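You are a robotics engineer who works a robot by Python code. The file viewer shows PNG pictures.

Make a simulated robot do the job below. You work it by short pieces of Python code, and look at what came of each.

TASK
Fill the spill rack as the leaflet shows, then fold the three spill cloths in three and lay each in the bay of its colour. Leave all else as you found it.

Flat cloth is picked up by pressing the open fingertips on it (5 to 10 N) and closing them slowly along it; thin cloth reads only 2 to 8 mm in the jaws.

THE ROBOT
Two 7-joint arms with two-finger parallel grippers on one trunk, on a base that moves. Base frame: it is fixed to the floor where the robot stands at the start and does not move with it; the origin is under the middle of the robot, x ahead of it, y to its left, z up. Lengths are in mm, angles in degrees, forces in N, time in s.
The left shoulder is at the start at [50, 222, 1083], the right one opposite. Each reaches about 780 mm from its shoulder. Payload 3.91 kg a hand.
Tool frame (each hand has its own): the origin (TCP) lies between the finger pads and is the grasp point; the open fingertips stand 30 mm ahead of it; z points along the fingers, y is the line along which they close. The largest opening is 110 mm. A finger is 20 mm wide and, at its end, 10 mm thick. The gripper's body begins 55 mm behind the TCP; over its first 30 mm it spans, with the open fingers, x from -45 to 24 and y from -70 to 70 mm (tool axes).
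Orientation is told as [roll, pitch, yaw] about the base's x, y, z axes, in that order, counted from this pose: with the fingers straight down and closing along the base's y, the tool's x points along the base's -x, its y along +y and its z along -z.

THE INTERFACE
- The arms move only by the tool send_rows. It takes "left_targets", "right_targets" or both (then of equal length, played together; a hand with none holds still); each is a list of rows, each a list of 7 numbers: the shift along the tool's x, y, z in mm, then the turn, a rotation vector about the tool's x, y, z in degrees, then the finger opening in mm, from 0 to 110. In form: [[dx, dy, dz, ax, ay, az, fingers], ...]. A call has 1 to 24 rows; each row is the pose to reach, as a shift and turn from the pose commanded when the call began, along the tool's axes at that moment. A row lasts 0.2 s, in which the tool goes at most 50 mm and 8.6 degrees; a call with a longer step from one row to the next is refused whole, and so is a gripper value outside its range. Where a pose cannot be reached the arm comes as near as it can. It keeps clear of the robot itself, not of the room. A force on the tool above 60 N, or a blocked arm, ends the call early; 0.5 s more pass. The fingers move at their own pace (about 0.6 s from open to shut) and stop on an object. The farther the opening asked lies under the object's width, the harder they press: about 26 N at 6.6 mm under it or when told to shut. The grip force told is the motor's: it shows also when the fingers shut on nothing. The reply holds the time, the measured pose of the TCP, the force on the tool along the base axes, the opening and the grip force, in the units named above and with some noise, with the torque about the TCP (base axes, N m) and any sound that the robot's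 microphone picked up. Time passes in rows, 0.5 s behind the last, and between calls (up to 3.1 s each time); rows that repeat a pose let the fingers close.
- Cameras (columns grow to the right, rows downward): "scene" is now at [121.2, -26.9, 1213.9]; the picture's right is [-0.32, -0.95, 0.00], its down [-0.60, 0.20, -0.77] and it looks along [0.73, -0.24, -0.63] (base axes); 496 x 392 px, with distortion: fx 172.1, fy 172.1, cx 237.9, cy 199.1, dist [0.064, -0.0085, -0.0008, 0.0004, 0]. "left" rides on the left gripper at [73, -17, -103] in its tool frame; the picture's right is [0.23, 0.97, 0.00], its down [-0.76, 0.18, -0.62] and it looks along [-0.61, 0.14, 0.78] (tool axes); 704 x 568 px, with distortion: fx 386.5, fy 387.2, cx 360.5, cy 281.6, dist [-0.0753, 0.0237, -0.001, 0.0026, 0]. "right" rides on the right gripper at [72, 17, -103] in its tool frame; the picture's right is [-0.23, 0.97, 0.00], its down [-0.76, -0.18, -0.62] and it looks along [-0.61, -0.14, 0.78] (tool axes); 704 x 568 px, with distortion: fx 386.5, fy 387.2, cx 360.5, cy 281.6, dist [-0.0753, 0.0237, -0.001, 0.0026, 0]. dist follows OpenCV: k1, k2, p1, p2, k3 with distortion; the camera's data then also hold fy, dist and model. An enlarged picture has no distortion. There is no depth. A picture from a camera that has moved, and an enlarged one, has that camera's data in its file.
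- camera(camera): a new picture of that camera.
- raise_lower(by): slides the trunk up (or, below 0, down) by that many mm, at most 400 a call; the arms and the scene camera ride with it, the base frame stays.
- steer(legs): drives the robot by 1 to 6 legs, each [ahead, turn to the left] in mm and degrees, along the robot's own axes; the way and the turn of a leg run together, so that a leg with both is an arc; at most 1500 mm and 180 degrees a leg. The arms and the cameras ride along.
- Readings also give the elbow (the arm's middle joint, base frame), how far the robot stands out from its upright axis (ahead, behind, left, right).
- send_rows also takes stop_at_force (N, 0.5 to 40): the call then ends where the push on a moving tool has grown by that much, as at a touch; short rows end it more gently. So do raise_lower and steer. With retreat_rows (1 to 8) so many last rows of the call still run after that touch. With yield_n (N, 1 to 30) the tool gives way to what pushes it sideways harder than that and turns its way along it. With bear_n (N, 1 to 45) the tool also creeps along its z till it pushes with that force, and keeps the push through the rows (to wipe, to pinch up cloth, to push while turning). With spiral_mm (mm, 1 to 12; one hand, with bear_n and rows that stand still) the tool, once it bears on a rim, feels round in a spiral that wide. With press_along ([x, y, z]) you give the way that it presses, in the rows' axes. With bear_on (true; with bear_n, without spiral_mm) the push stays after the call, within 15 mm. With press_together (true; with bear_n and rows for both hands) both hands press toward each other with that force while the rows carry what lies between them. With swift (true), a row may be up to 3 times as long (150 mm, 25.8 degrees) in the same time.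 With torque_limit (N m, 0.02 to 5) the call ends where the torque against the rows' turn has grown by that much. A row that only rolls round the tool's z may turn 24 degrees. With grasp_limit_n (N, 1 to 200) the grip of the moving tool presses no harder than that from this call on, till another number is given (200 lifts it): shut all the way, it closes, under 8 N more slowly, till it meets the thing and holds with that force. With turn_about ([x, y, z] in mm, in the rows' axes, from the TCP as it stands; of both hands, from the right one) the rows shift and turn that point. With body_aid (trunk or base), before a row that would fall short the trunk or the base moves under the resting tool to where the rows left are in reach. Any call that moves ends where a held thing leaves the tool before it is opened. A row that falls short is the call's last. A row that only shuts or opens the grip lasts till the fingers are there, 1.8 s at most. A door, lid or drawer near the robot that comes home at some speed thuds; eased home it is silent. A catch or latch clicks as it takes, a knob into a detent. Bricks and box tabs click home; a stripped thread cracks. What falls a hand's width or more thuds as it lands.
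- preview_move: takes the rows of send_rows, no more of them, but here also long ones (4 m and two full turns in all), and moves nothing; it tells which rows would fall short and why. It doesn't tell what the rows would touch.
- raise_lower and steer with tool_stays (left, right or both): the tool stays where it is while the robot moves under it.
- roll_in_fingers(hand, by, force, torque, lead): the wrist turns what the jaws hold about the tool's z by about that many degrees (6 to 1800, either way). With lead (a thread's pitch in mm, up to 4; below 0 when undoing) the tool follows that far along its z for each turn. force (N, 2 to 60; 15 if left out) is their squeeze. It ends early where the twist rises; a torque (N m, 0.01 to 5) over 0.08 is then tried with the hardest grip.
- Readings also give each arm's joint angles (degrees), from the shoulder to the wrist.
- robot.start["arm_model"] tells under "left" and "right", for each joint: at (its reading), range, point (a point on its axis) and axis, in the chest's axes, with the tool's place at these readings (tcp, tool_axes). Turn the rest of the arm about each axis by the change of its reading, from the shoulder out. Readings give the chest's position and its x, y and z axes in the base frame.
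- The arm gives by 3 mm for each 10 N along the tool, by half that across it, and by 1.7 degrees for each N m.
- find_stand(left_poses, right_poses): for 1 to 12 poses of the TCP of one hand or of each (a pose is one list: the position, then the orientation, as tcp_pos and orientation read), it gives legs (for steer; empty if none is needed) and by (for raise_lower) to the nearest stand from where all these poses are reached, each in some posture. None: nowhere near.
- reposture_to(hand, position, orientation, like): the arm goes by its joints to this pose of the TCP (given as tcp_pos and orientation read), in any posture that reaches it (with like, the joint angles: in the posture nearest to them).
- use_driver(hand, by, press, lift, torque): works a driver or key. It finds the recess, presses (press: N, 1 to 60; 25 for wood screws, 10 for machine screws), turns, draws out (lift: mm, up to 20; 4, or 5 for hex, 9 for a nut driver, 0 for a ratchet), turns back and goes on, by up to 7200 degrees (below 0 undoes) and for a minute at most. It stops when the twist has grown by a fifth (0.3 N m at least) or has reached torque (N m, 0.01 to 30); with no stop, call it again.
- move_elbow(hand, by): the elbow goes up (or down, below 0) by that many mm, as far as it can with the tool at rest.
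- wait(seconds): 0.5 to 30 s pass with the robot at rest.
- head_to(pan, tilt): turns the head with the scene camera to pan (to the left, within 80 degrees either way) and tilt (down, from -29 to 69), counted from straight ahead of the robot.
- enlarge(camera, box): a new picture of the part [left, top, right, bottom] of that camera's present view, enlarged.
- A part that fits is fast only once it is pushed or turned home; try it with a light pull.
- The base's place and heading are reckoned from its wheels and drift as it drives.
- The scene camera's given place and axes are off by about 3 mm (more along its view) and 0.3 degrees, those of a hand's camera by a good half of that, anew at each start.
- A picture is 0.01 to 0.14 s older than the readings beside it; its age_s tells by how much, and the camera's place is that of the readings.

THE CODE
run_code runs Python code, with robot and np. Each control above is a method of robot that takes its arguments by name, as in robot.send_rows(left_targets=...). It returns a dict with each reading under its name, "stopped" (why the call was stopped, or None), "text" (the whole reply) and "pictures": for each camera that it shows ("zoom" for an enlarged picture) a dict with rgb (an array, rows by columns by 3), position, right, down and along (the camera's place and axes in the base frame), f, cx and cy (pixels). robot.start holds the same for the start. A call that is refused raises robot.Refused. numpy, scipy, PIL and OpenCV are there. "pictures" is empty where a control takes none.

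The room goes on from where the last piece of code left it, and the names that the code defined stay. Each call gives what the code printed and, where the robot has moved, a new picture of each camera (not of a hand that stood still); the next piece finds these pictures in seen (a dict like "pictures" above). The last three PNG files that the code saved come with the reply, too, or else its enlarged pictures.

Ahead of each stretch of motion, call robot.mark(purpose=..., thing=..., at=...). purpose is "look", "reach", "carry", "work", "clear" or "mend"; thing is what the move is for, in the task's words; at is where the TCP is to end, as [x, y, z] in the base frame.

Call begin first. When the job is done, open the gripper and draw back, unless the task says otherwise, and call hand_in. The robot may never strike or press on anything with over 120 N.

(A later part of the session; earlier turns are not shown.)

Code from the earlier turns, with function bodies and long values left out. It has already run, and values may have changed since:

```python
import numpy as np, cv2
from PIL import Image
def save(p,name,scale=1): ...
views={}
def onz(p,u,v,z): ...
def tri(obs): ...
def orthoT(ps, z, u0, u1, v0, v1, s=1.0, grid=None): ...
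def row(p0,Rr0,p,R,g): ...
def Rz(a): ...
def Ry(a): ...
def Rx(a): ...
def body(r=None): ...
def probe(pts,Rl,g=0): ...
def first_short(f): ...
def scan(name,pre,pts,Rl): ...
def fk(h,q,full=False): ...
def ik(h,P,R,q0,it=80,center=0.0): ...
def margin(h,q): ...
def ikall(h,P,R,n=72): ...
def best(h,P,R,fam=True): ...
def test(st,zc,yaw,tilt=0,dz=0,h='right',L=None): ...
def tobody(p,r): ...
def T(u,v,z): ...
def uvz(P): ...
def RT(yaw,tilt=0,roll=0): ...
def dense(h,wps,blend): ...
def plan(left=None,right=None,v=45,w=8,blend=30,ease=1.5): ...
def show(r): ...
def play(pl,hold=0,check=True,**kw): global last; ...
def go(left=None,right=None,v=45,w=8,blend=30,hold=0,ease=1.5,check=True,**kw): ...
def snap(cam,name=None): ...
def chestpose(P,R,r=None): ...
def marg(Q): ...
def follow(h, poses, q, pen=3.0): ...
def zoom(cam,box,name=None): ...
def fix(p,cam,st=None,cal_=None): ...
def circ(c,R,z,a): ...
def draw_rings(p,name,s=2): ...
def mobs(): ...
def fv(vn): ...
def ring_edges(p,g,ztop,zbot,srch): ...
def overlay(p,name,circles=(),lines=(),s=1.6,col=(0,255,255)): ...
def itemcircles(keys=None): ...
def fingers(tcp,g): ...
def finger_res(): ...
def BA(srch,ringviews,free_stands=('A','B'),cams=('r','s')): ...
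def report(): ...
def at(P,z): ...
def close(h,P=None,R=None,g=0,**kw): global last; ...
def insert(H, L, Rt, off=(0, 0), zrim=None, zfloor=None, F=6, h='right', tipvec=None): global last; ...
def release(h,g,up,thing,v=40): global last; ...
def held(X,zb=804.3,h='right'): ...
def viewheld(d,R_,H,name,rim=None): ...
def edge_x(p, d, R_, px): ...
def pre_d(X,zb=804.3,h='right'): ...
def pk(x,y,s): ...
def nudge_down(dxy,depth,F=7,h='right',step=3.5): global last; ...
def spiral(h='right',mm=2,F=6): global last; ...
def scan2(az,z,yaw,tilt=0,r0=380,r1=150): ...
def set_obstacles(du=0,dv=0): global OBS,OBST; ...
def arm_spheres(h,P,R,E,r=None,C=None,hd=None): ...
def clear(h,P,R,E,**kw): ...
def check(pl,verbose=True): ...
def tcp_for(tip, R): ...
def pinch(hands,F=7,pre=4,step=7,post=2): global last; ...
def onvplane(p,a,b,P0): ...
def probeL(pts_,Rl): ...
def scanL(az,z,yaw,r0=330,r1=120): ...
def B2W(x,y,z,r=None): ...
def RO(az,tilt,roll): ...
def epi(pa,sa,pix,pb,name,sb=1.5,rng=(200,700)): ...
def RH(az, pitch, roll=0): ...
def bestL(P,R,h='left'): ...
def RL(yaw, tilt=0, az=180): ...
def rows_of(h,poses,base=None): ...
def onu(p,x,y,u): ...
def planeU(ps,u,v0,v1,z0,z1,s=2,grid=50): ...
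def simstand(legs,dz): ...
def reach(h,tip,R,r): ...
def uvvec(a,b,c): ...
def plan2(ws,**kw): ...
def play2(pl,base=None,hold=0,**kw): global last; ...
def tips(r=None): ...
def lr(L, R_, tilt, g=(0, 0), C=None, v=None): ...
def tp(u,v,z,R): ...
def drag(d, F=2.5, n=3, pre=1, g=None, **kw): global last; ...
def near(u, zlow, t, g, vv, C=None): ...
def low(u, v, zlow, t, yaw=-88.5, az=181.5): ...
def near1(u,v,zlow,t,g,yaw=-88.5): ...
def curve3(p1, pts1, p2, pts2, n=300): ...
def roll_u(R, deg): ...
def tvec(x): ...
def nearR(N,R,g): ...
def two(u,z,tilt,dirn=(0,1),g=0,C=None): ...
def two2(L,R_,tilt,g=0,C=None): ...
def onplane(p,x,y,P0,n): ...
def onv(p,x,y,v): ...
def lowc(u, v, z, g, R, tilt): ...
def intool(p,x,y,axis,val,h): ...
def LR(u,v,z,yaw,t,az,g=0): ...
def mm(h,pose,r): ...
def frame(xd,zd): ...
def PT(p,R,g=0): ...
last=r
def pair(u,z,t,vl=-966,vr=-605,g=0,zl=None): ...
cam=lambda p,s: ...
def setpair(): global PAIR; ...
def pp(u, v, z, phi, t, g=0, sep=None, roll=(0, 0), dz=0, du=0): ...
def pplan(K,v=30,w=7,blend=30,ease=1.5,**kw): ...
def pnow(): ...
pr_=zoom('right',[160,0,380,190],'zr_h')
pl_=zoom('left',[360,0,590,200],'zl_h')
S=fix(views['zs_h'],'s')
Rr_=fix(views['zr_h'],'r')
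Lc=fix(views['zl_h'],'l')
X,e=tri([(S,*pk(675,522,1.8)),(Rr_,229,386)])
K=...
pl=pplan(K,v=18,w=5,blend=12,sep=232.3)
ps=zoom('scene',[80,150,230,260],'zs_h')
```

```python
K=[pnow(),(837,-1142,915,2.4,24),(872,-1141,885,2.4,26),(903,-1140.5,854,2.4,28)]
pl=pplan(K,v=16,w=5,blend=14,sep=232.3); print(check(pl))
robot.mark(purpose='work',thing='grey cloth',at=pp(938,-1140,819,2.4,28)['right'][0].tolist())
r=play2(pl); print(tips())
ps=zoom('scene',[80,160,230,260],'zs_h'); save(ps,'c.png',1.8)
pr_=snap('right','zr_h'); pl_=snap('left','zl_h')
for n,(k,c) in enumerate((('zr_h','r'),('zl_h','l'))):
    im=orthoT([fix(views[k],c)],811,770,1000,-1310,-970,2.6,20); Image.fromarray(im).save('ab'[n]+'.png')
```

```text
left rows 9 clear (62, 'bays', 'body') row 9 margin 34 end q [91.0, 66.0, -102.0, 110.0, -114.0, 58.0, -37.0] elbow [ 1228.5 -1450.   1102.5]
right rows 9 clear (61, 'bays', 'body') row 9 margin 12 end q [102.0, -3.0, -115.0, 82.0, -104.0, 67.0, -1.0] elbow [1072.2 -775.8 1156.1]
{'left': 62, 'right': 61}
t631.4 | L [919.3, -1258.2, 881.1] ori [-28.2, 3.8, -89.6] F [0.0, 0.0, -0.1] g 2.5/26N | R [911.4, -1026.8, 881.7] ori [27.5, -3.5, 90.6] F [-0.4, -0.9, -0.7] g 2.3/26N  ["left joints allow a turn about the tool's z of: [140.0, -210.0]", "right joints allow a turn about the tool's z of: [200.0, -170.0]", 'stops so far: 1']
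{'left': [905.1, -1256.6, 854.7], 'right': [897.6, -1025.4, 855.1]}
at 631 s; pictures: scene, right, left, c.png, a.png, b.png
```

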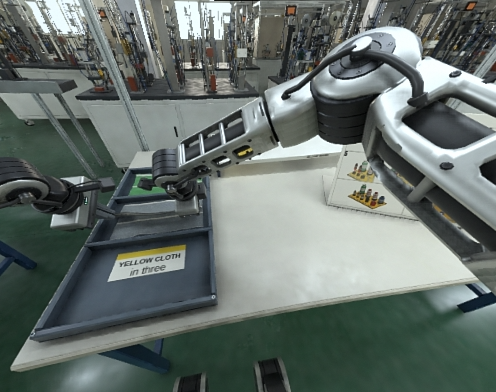

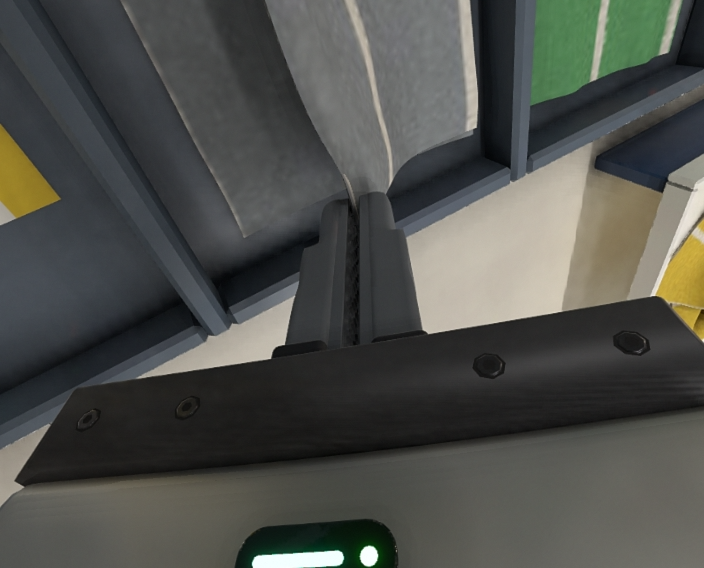

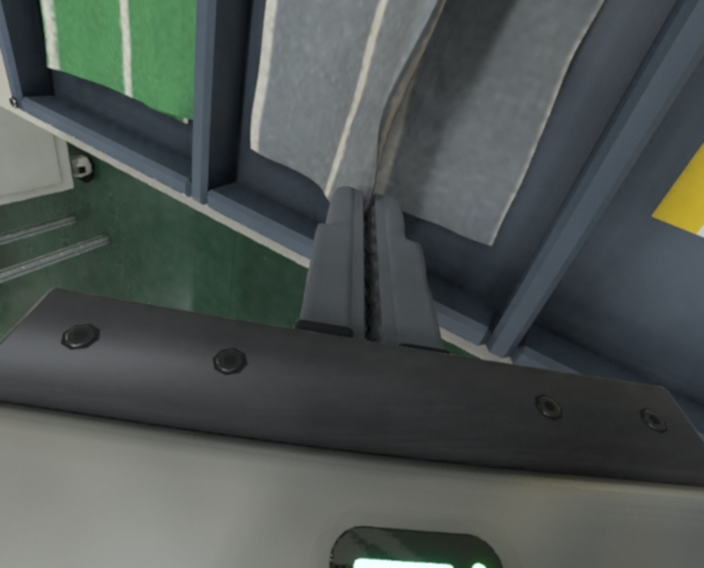

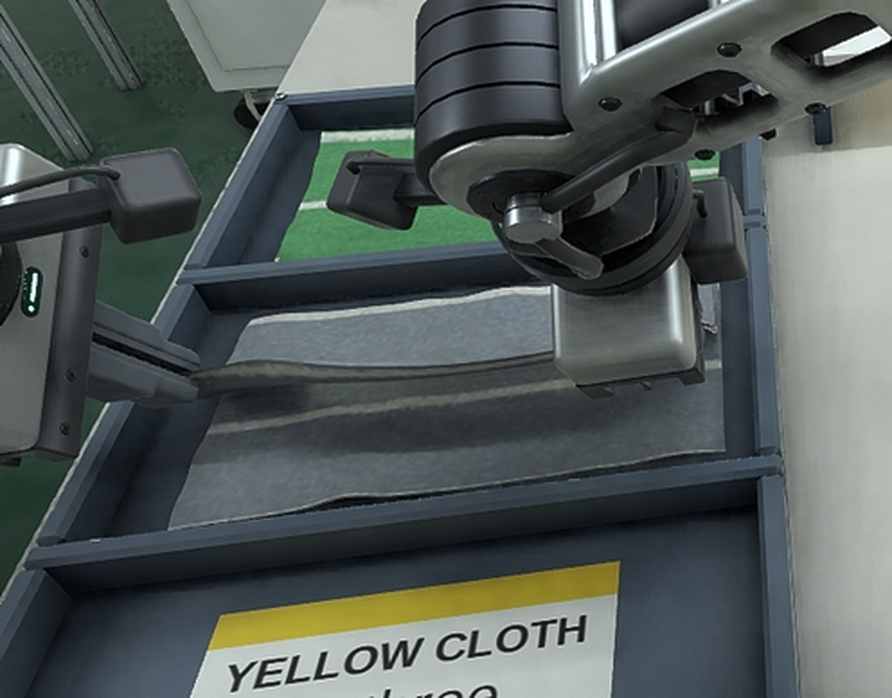

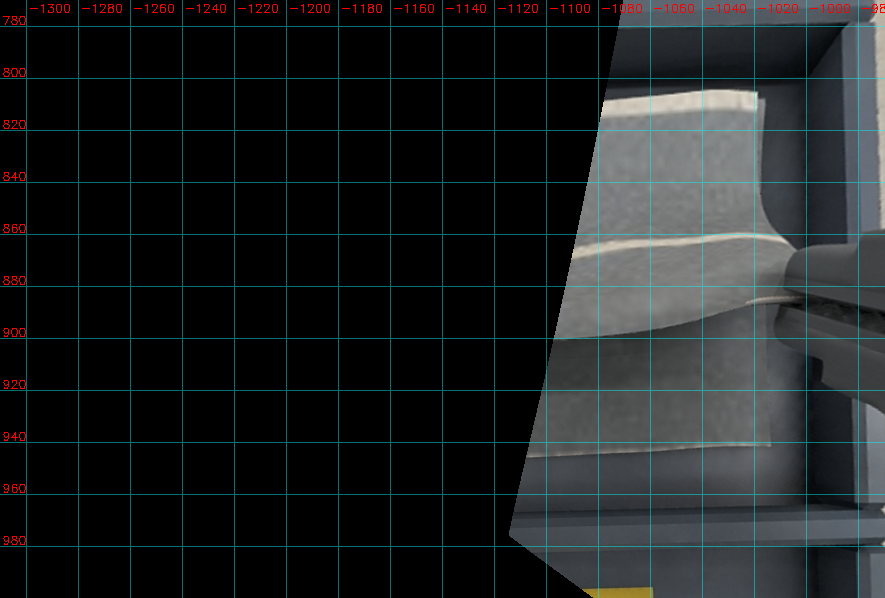

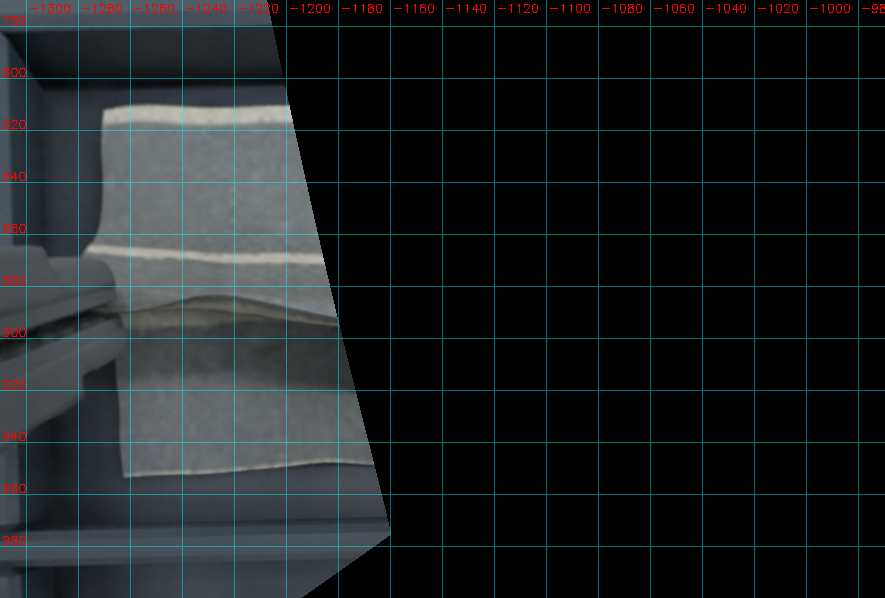

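```python
K=[pnow(),(922,-1140.3,833,2.2,29),(933,-1140,821,2.2,30)]
pl=pplan(K,v=14,w=5,blend=10,sep=232.3); print(check(pl))
r=play2(pl); print(tips())
ps=zoom('scene',[80,160,230,260],'zs_h'); save(ps,'c.png',1.8)
pr_=snap('right','zr_h'); pl_=snap('left','zl_h')
for n,(k,c) in enumerate((('zr_h','r'),('zl_h','l'))):
    im=orthoT([fix(views[k],c)],813,770,1000,-1310,-970,2.6,20); Image.fromarray(im).save('ab'[n]+'.png')
```

```text
left rows 5 clear (28, 'bays', 'body') row 5 margin 27 end q [89.0, 70.0, -107.0, 117.0, -124.0, 53.0, -29.0] elbow [ 1246.6 -1459.8  1093.2]
right rows 5 clear (31, 'bays', 'body') row 5 margin 17 end q [104.0, -6.0, -122.0, 89.0, -108.0, 63.0, 12.0] elbow [1074.9 -788.5 1159.5]
{'left': 28, 'right': 31}
t632.9 | L [952.5, -1257.7, 846.3] ori [-29.9, 4.0, -89.5] F [0.9, 0.0, 0.6] g 2.5/26N | R [943.9, -1025.8, 845.1] ori [30.1, -2.9, 90.6] F [1.0, -0.4, -0.2] g 2.3/26N  ["left joints allow a turn about the tool's z of: [150.0, -210.0]", "right joints allow a turn about the tool's z of: [190.0, -180.0]", 'stops so far: 1']
{'left': [937.5, -1256.0, 820.4], 'right': [928.8, -1024.7, 819.2]}
at 633 s; pictures: scene, right, left, c.png, a.png, b.png
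```

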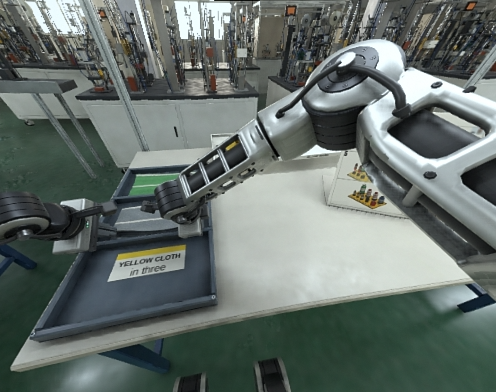

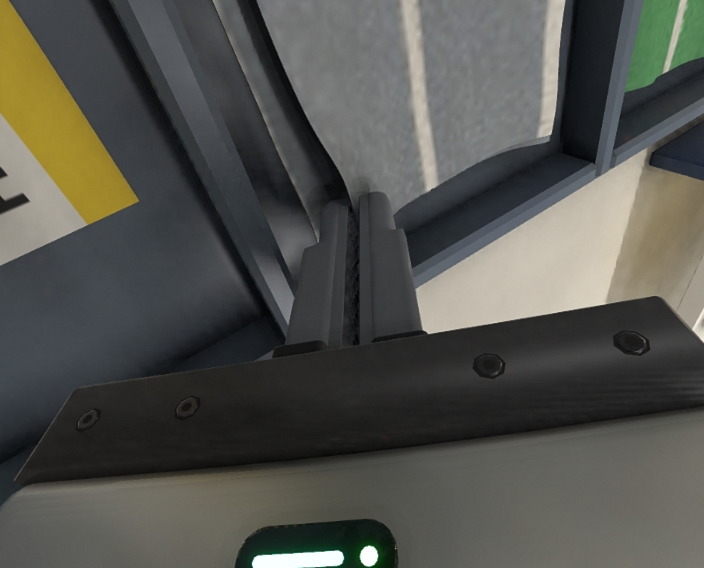

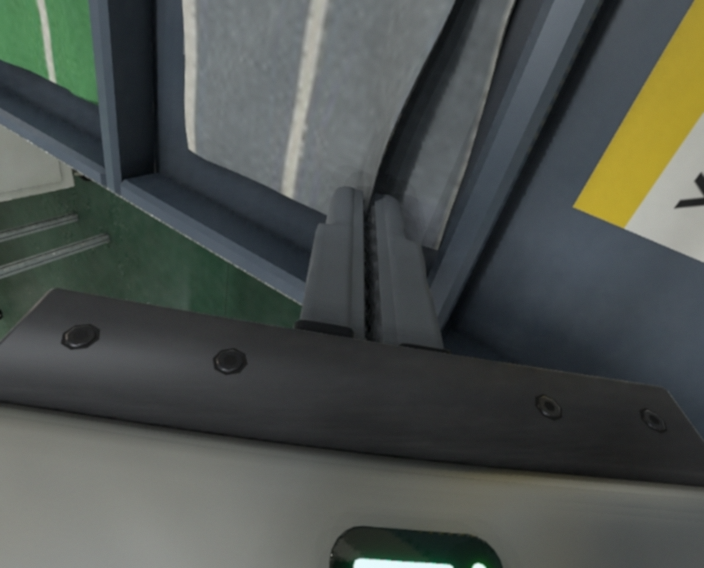

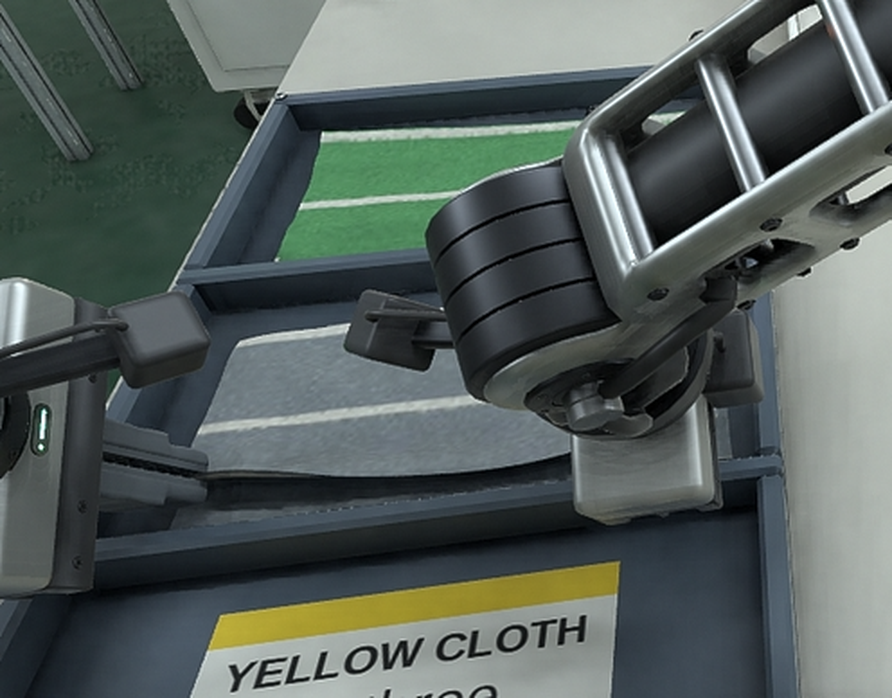

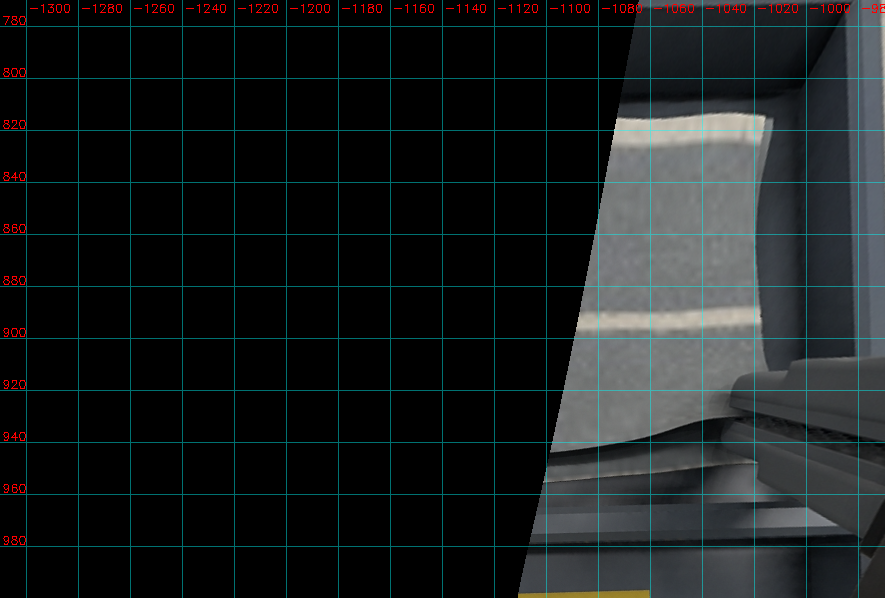

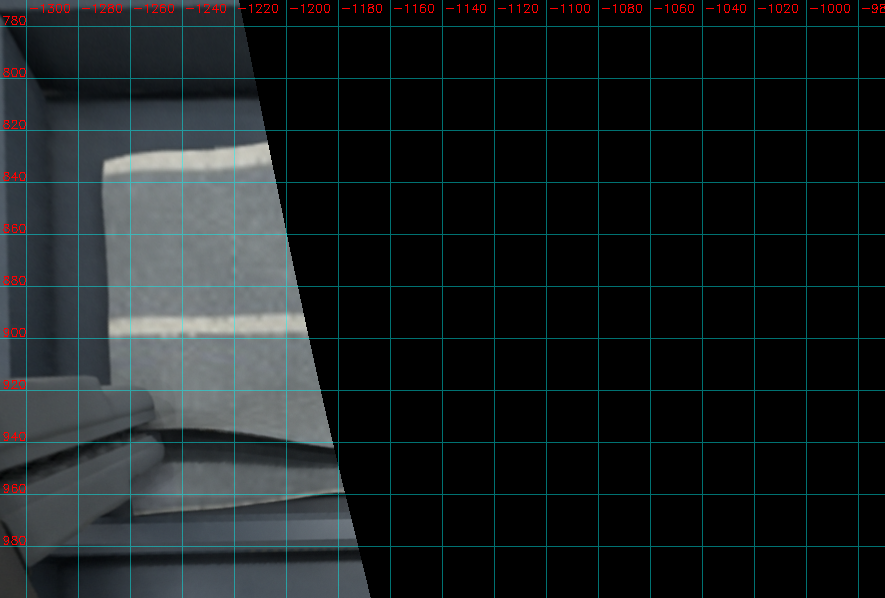

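```python
c=pnow()
Ks=[(c[0],c[1],c[2]+1,c[3],30,9),(c[0]+2,c[1],c[2]+4,c[3],30,15),(c[0]+9,c[1],c[2]+15,c[3],29,17),(c[0]+18,c[1],c[2]+38,c[3],27,20),(c[0]+22,c[1],c[2]+64,c[3],25,24),(c[0]+22,c[1],c[2]+80,c[3],24,26)]
Ps=[pp(*k,sep=233) for k in Ks]; pl={h:[p[h] for p in Ps] for h in ('left','right')}; print(check(pl))
robot.mark(purpose='clear',thing='grey cloth',at=pl['right'][-1][0].tolist())
r=play2(pl); print(tips())
ps=zoom('scene',[80,160,230,260],'zs_h'); save(ps,'c.png',1.8)
pr_=snap('right','zr_h'); pl_=snap('left','zl_h')
for n,(k,c_) in enumerate((('zr_h','r'),('zl_h','l'))):
    im=orthoT([fix(views[k],c_)],811,770,1000,-1310,-970,2.6,20); Image.fromarray(im).save('ab'[n]+'.png')
```

```text
left rows 6 clear (27, 'bays', 'body') row 1 margin 23 end q [102.0, 73.0, -103.0, 120.0, -104.0, 68.0, -38.0] elbow [ 1260.4 -1464.9  1117.8]
right rows 6 clear (31, 'bays', 'body') row 1 margin 16 end q [115.0, -3.0, -116.0, 92.0, -90.0, 67.0, 2.0] elbow [1090.4 -774.6 1215.9]
{'left': 27, 'right': 31}
t635.1 | L [971.4, -1256.1, 927.3] ori [-24.2, 3.7, -89.1] F [-0.6, 0.0, -0.3] g 25.9/0N | R [964.3, -1023.5, 928.1] ori [24.2, -3.6, 91.2] F [0.2, -0.1, 0.2] g 26.2/0N  ["left joints allow a turn about the tool's z of: [130.0, -210.0]", "right joints allow a turn about the tool's z of: [170.0, -170.0]", 'stops so far: 1']
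{'left': [959.1, -1254.6, 900.0], 'right': [952.0, -1022.1, 900.8]}
at 635 s; pictures: scene, right, left, c.png, a.png, b.png
```

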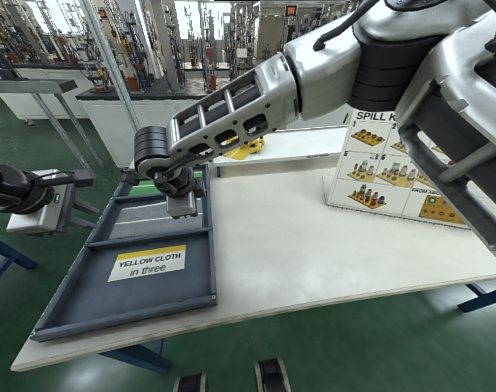

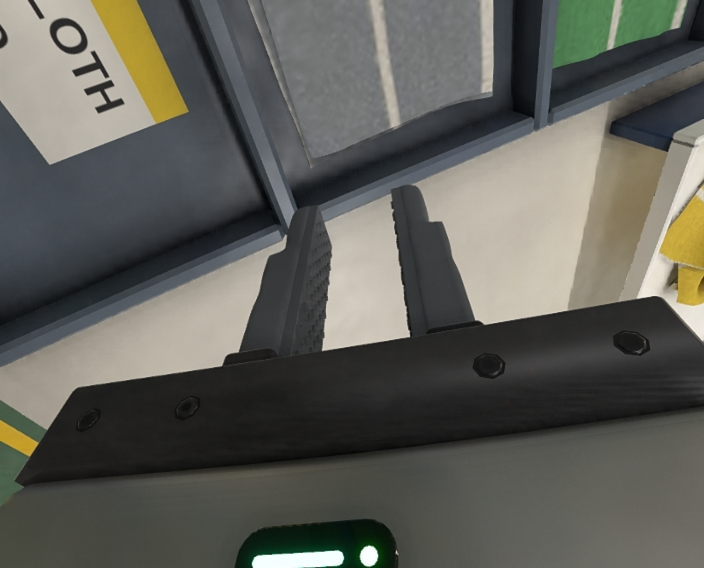

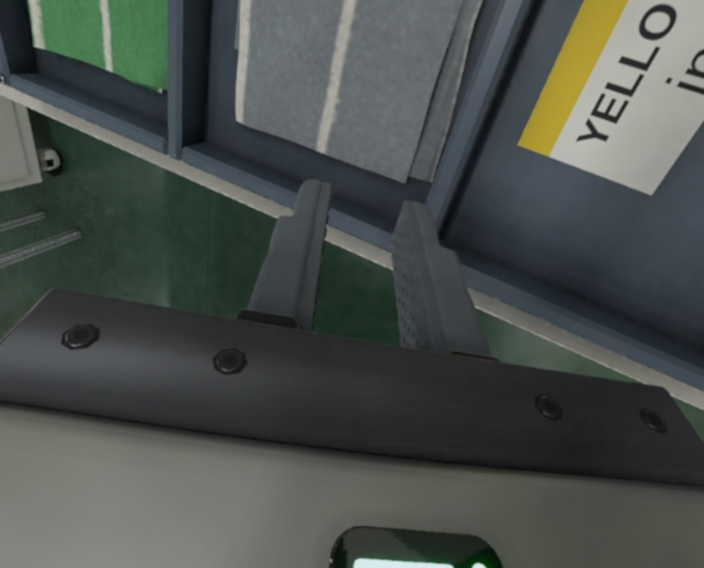

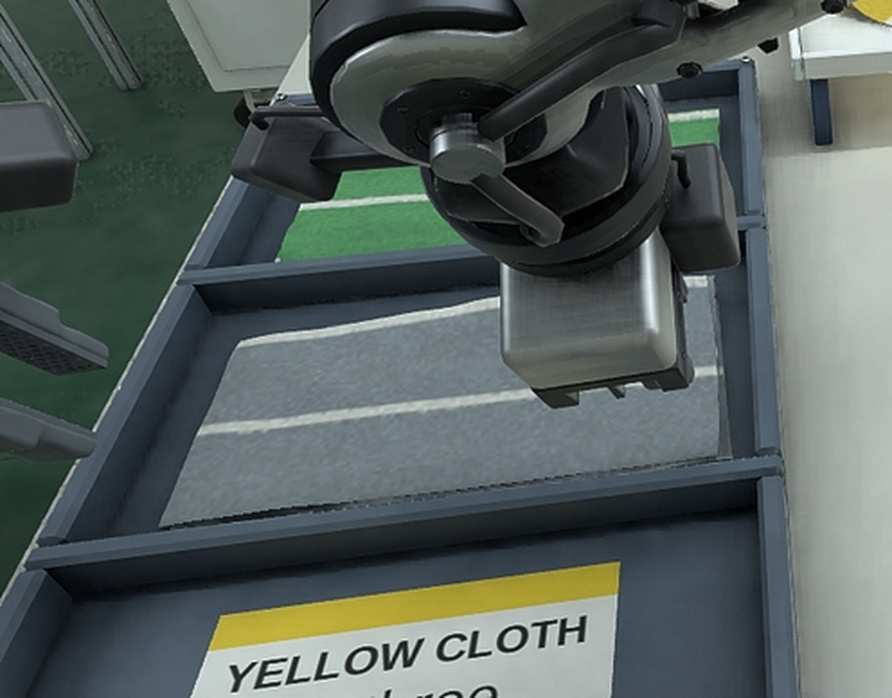

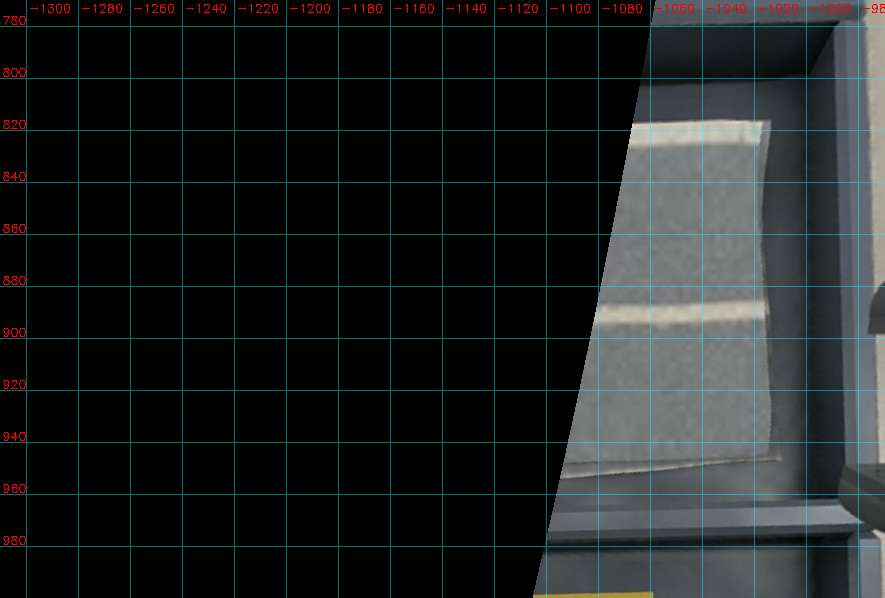

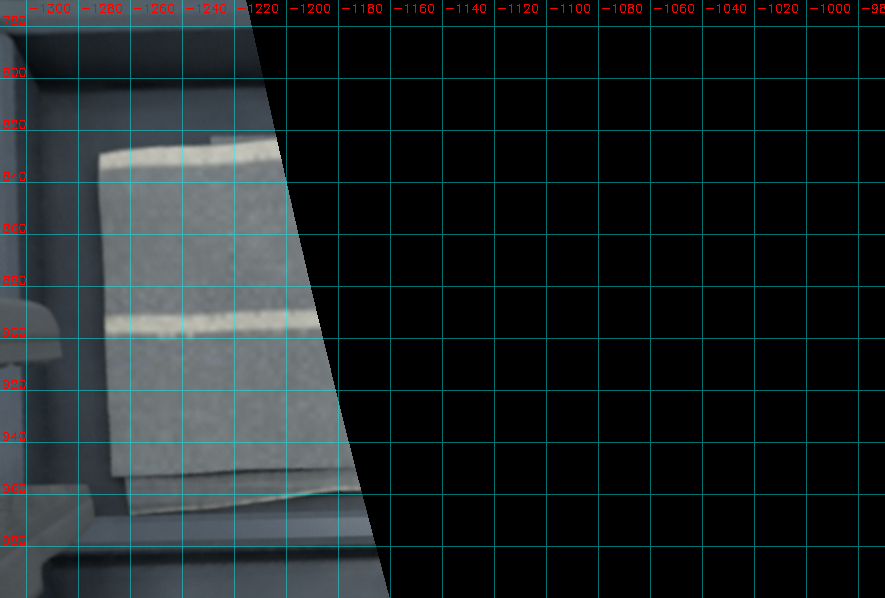

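```python
A=fix(views['z_shelf_g1'],'s'); B=fix(views['l_yel_side'],'l')
for nm,a,b in (('c1',(230,413),(595,466)),('stripe1',(157,380),(386,468)),('c2',(137,287),(80,316))):
    X,e=tri([(A,*pk(*a,1.8)),(B,*b)]); print(nm,uvz(X),e)
for x in curve3(A,[pk(*q,1.8) for q in [(250,395),(270,368),(282,335),(277,305),(255,278),(215,269),(175,275)]],B,[(595,466),(580,390),(560,320),(535,260),(490,205),(440,167),(380,157),(300,177),(220,212),(170,262),(80,316)]): print(x)
r_=simstand([[90,11.7]],0); print(uvz(r_['chest position']))
for t in (4,8,12): print(t,mm('right',LR(650,-838,868,135,t,135),r_),mm('right',LR(703,-830,880,160,t,160),r_))
for yaw,t,az in ((70,45,160),(90,45,180),(45,45,135)): print(mm('right',LR(695,-825,880,yaw,t,az),r_))
```

```text
c1 [ 666.  -844.6  864.9] [0.7, 0.7]
stripe1 [ 634.2 -894.8  866.5] [1.4, 1.4]
c2 [ 513.2 -904.5  864.2] [2.4, 2.4]
([646.1, -827.9, 864.6], 0.1, 16)
([624.0, -811.9, 872.4], 0.1, 41)
([604.6, -803.4, 888.5], 0.0, 72)
([592.6, -808.9, 906.9], 0.0, 103)
([585.5, -827.3, 925.1], 0.1, 138)
([578.0, -855.8, 926.5], 0.1, 178)
([597.0, -887.3, 932.9], 0.0, 202)
[1324.2 -973.2 1101.1]
4 (575, 23, -112) (517, 36, -120)
8 (566, 31, -106) (503, 36, -116)
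12 (557, 35, -100) (490, 37, -111)
(409, 31, 13)
(389, 28, -5)
(462, 27, 29)
at 635 s; pictures: none, as the robot has not moved
```

```python
robot.mark(purpose='reach',thing='yellow cloth',at=LR(644,-857,868,143,10,143)[0].tolist())
r=robot.steer(legs=[[88,11.7]]); last=r; show(r); print(tips(),uvz(r['chest position']),r['robot x, y, heading'])
wr=[LR(770,-990,975,115,20,170,32),LR(655,-862,955,143,11,143,34)]
wl=[LR(880,-1290,960,-80,30,175,34),LR(890,-1220,995,-72,45,150,36)]
pl=plan(left=wl,right=wr,v=38,w=8,blend=50); print(check(pl))
```

```text
t636.5 | L [957.0, -1351.1, 926.0] ori [-24.2, 3.6, -77.4] F [0.1, -0.7, -0.1] g 25.9/0N | R [900.8, -1124.0, 927.7] ori [24.1, -3.7, 102.9] F [0.2, 0.8, 0.4] g 26.2/0N  ['stops so far: 1']
{'left': [944.6, -1352.1, 898.7], 'right': [888.5, -1125.0, 900.4]} [1329.8 -972.2 1101.4] [1035.7, -1279.0, 177.0]
left rows 11 clear (119, 'bays', 'body') row 1 margin 22 end q [103.0, 65.0, -95.0, 122.0, -95.0, 50.0, -23.0] elbow [ 1243.9 -1484.9  1132.6]
right rows 11 clear (120, 'bays', 'body') row 1 margin 23 end q [106.0, 17.0, -117.0, 40.0, -74.0, 84.0, -112.0] elbow [ 945.5 -755.6 1171. ]
{'left': 119, 'right': 120}
at 637 s; pictures: scene, right, left
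```

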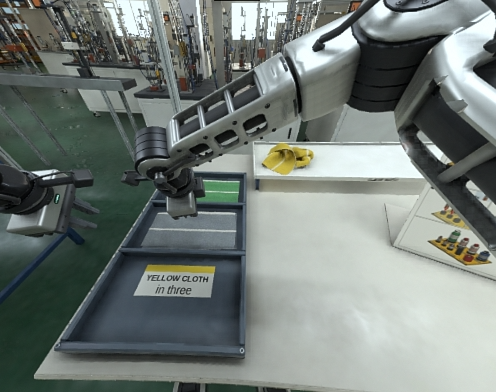

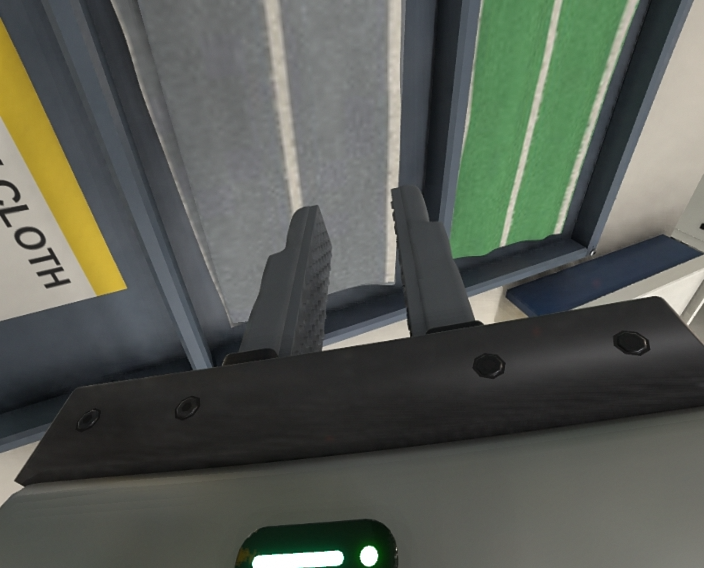

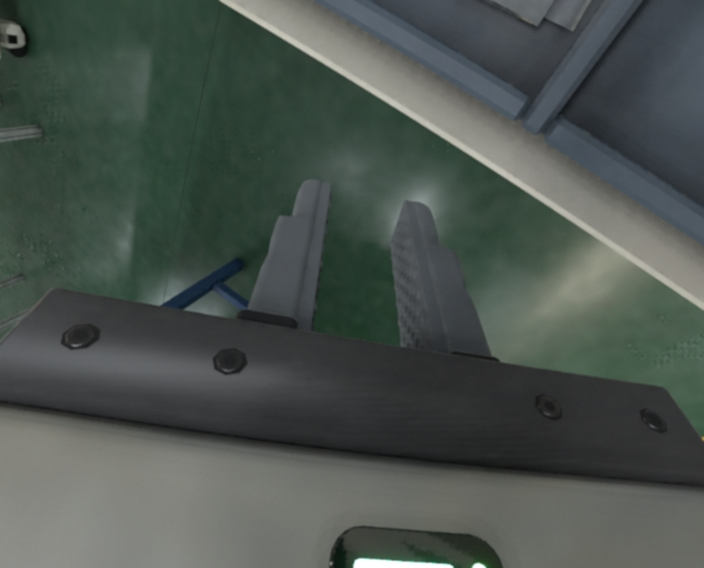

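```python
ps=zoom('scene',[250,135,325,190],'zs_y1'); save(ps,'b.png',1.6)
wr=[LR(770,-990,965,115,20,170,32),LR(652,-862,935,143,11,143,34)]
pl=plan(right=wr,v=38,w=8,blend=50); print(check(pl))
r=play2(pl); print(tips(),last['right_joint angles'])
pr_=snap('right','r_y1')
Image.fromarray(orthoT([fix(pr_,'r')],866,560,720,-950,-770,4,20)).save('a.png')
```

```text
right rows 11 clear (119, 'bays', 'body') row 1 margin 23 end q [103.0, 17.0, -115.0, 39.0, -76.0, 83.0, -111.0] elbow [ 942.6 -756.1 1157.8]
{'right': 119}
t639.4 | L [956.7, -1350.9, 926.2] ori [-24.2, 3.6, -77.4] F [0.6, -0.1, -0.4] g 25.9/0N | R [655.2, -862.6, 965.9] ori [0.0, -10.9, 143.2] F [-0.3, -0.5, -0.2] g 33.9/0N  ["right joints allow a turn about the tool's z of: [290.0, -60.0]", 'stops so far: 1']
{'left': [944.4, -1351.9, 898.9], 'right': [650.6, -859.2, 936.4]} [103.0, 17.1, -114.7, 38.8, -76.2, 83.1, -112.0]
at 639 s; pictures: scene, right, b.png, a.png
```

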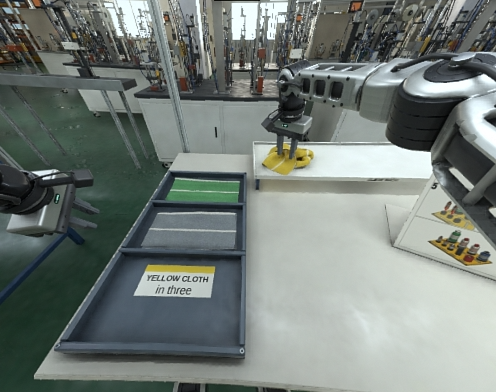

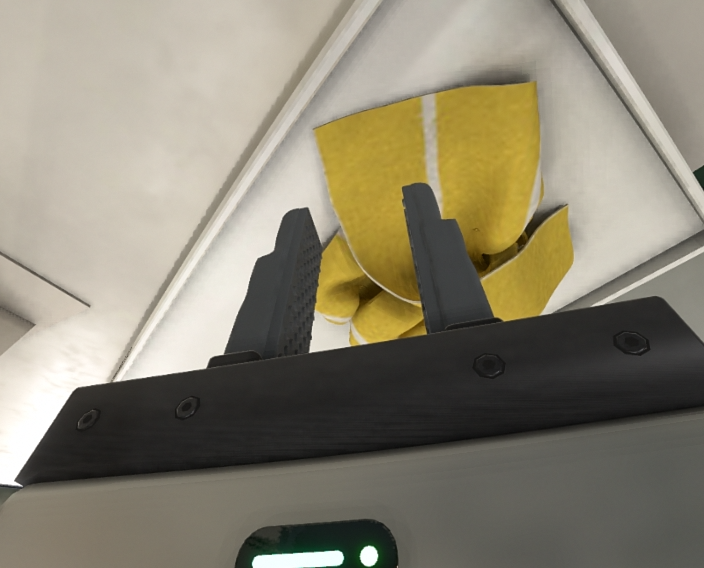

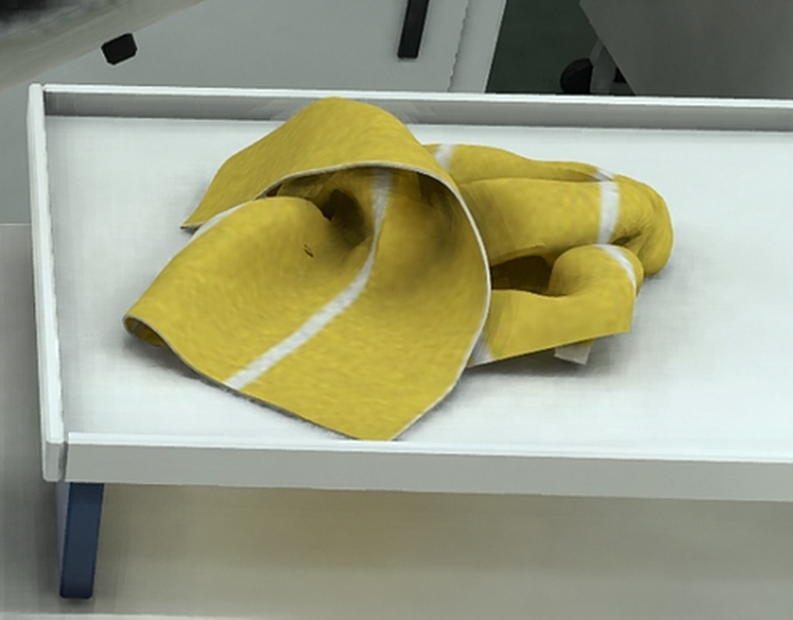

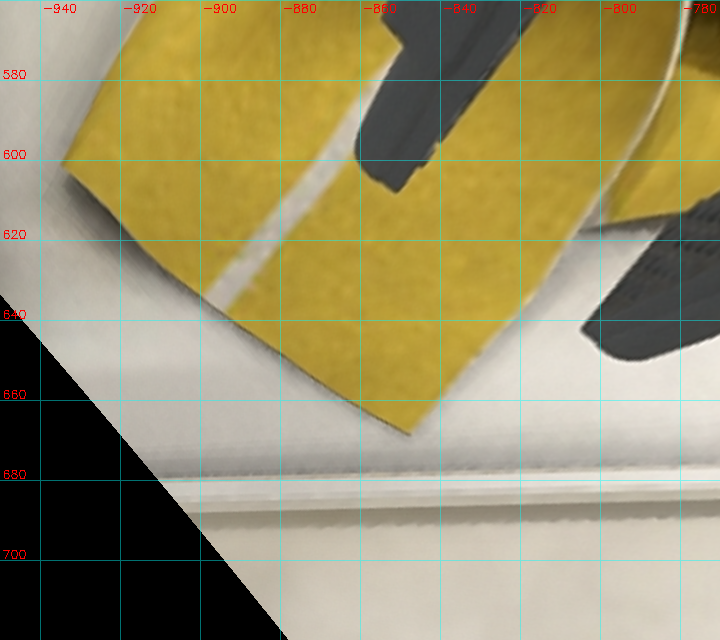

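```python
ps=snap('scene'); pr=snap('right')
save(ps,'s.png',2); save(pr,'r.png',1.3)
```

```text
at 639 s; pictures: s.png, r.png
```

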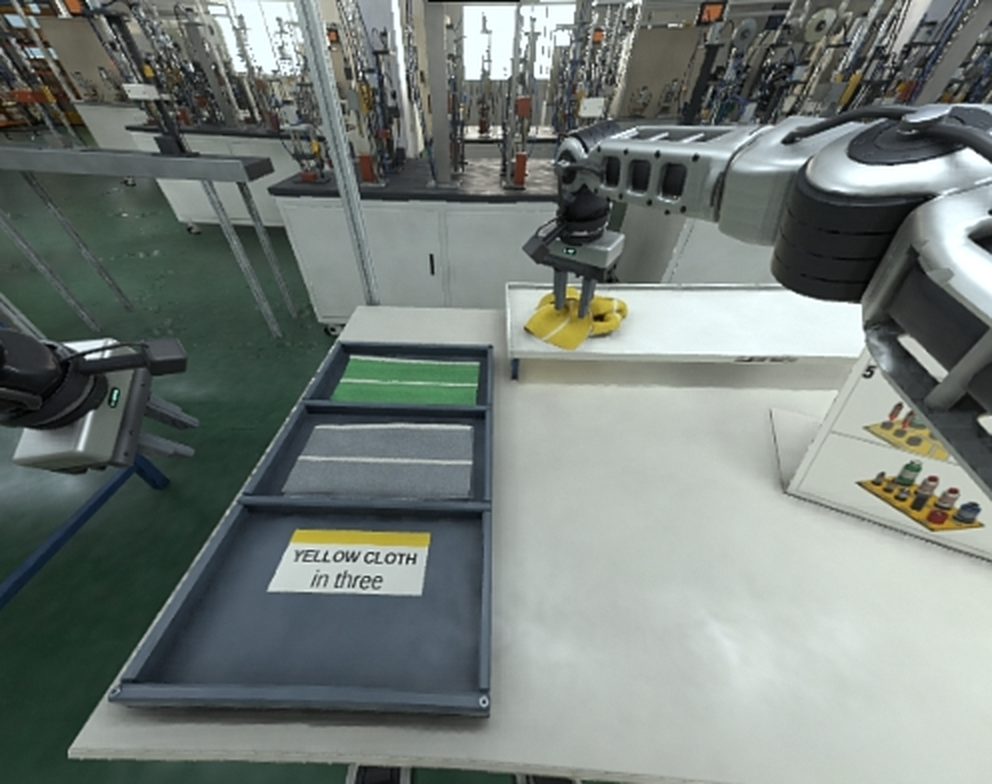

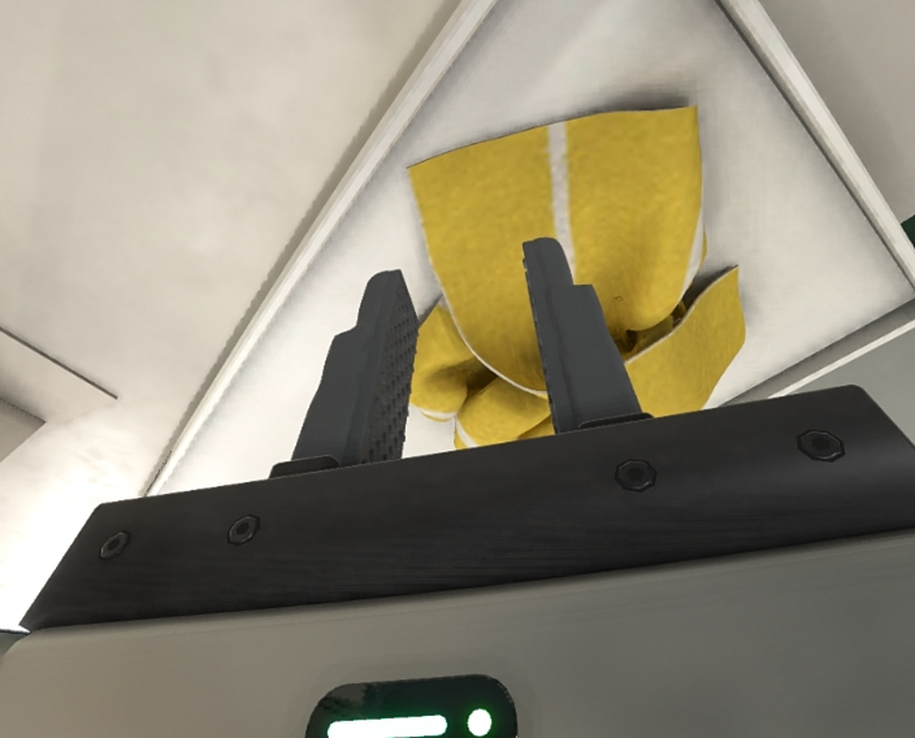

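```python
prf=fix(pr,'r')
im=orthoT(prf,866,540,740,-980,-760,s=4,grid=20)
pose=LR(646,-860,866,143,10,143,34)
tip=pose[0]+30*pose[1][:,2]
def dot(P,c):
    a=uvz(P); cv2.circle(im,(int((a[1]+980)*4),int((a[0]-540)*4)),3,c,-1)
for sy in (-1,1):
    for sx in (-10,10):
        for d in (17,27):
            dot(tip+pose[1]@np.array([sx,sy*d,0]),(255,0,255))
Image.fromarray(im).save('o.png')
print(tips(), mm('right',pose,last))
```

```text
{'left': [944.4, -1351.9, 898.9], 'right': [650.6, -859.2, 936.4]} (571, 26, -113)
at 639 s; pictures: o.png
```

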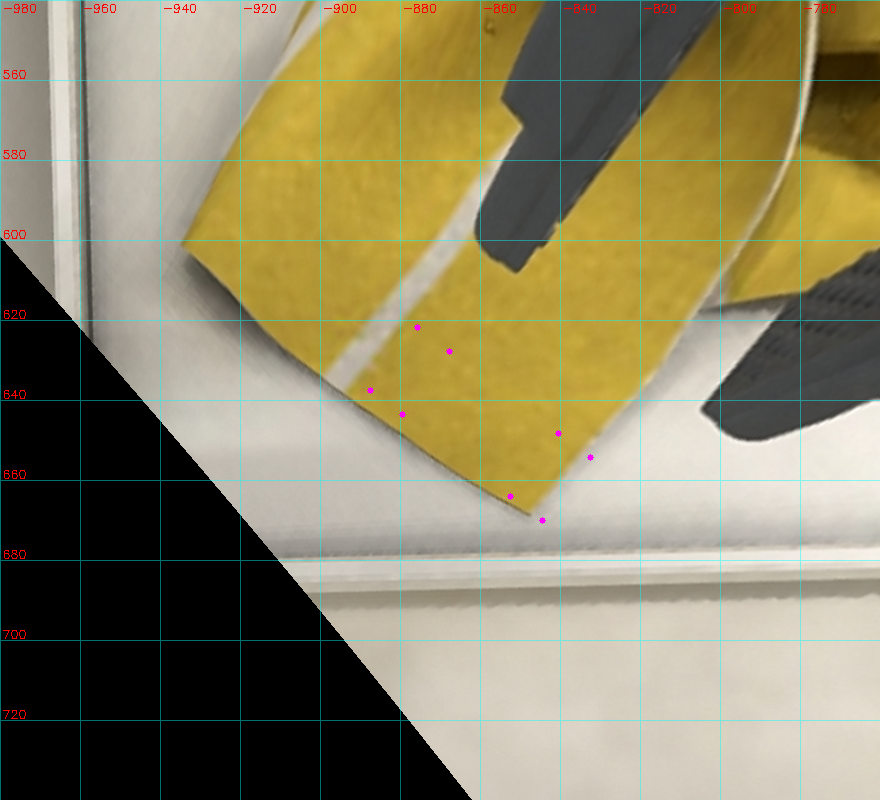

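```python
pose=LR(644,-859,872,143,9,143,34); print(mm('right',pose,last))
robot.mark(purpose='reach',thing='yellow cloth',at=pose[0].round().tolist())
pl=plan(right=[pose],v=30); check(pl)
r=play2(pl)
print(tips())
```

```text
(575, 23, -116)
right rows 4 clear (67, 'shelf', 'body') row 4 margin 23 end q [95.0, 14.0, -115.0, 31.0, -75.0, 78.0, -116.0] elbow [ 937.3 -771.2 1119.1]
t640.7 | L [956.8, -1351.0, 926.3] ori [-24.3, 3.7, -77.4] F [-0.1, -0.5, -0.4] g 25.9/0N | R [647.5, -863.4, 899.9] ori [-0.0, -9.1, 143.0] F [0.4, 0.3, 0.1] g 33.9/0N  ["right joints allow a turn about the tool's z of: [290.0, -50.0]", 'stops so far: 1']
{'left': [944.3, -1352.0, 899.0], 'right': [643.8, -860.6, 870.3]}
at 641 s; pictures: scene, right
```

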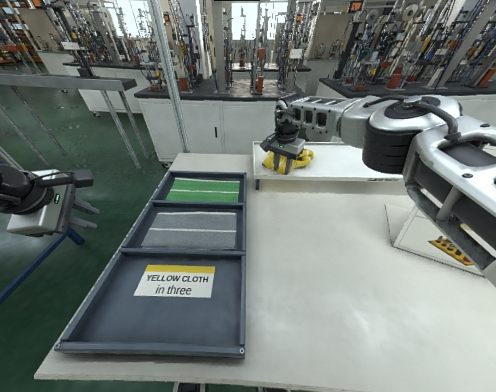

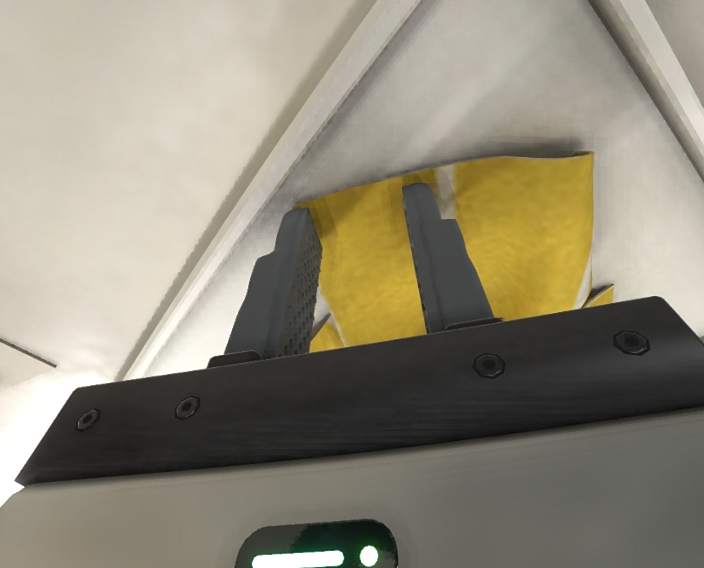

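```python
r=pinch('right',F=7,pre=3,step=6,post=3); print(tips())
```

```text
t643.4 | L [957.2, -1351.1, 926.4] ori [-24.3, 3.7, -77.4] F [0.3, 0.1, 0.2] g 25.9/0N | R [648.4, -863.2, 896.5] ori [0.4, -9.1, 142.8] F [0.2, 0.1, 6.6] g 2.5/26N  ["right joints allow a turn about the tool's z of: [290.0, -50.0]", 'stops so far: 1']
{'left': [944.8, -1352.1, 899.1], 'right': [644.5, -860.5, 866.9]}
at 643 s; pictures: scene, right
```

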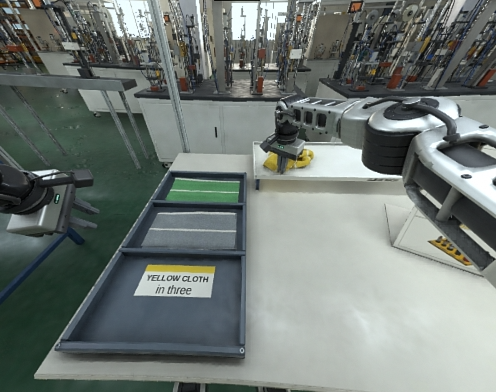

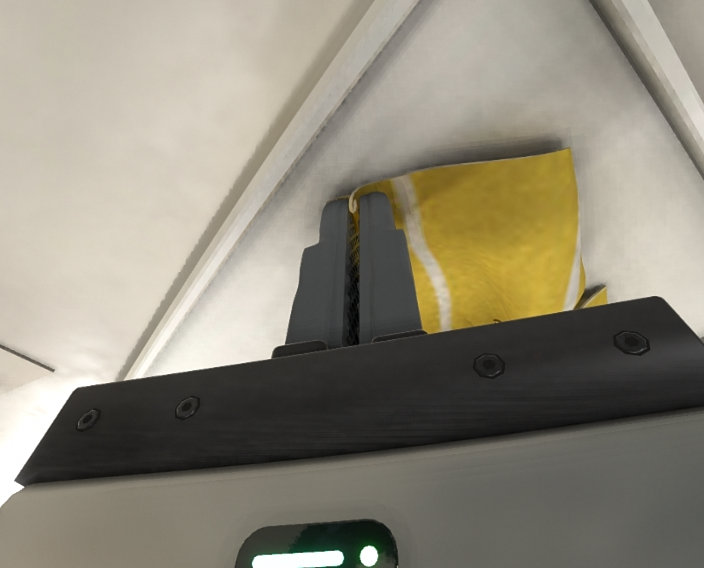

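```python
z1=zoom('right',[290,150,430,263]); save(z1,'z1.png')
z2=zoom('scene',[250,130,330,193]); save(z2,'z2.png')
```

```text
at 643 s; pictures: z1.png, z2.png
```

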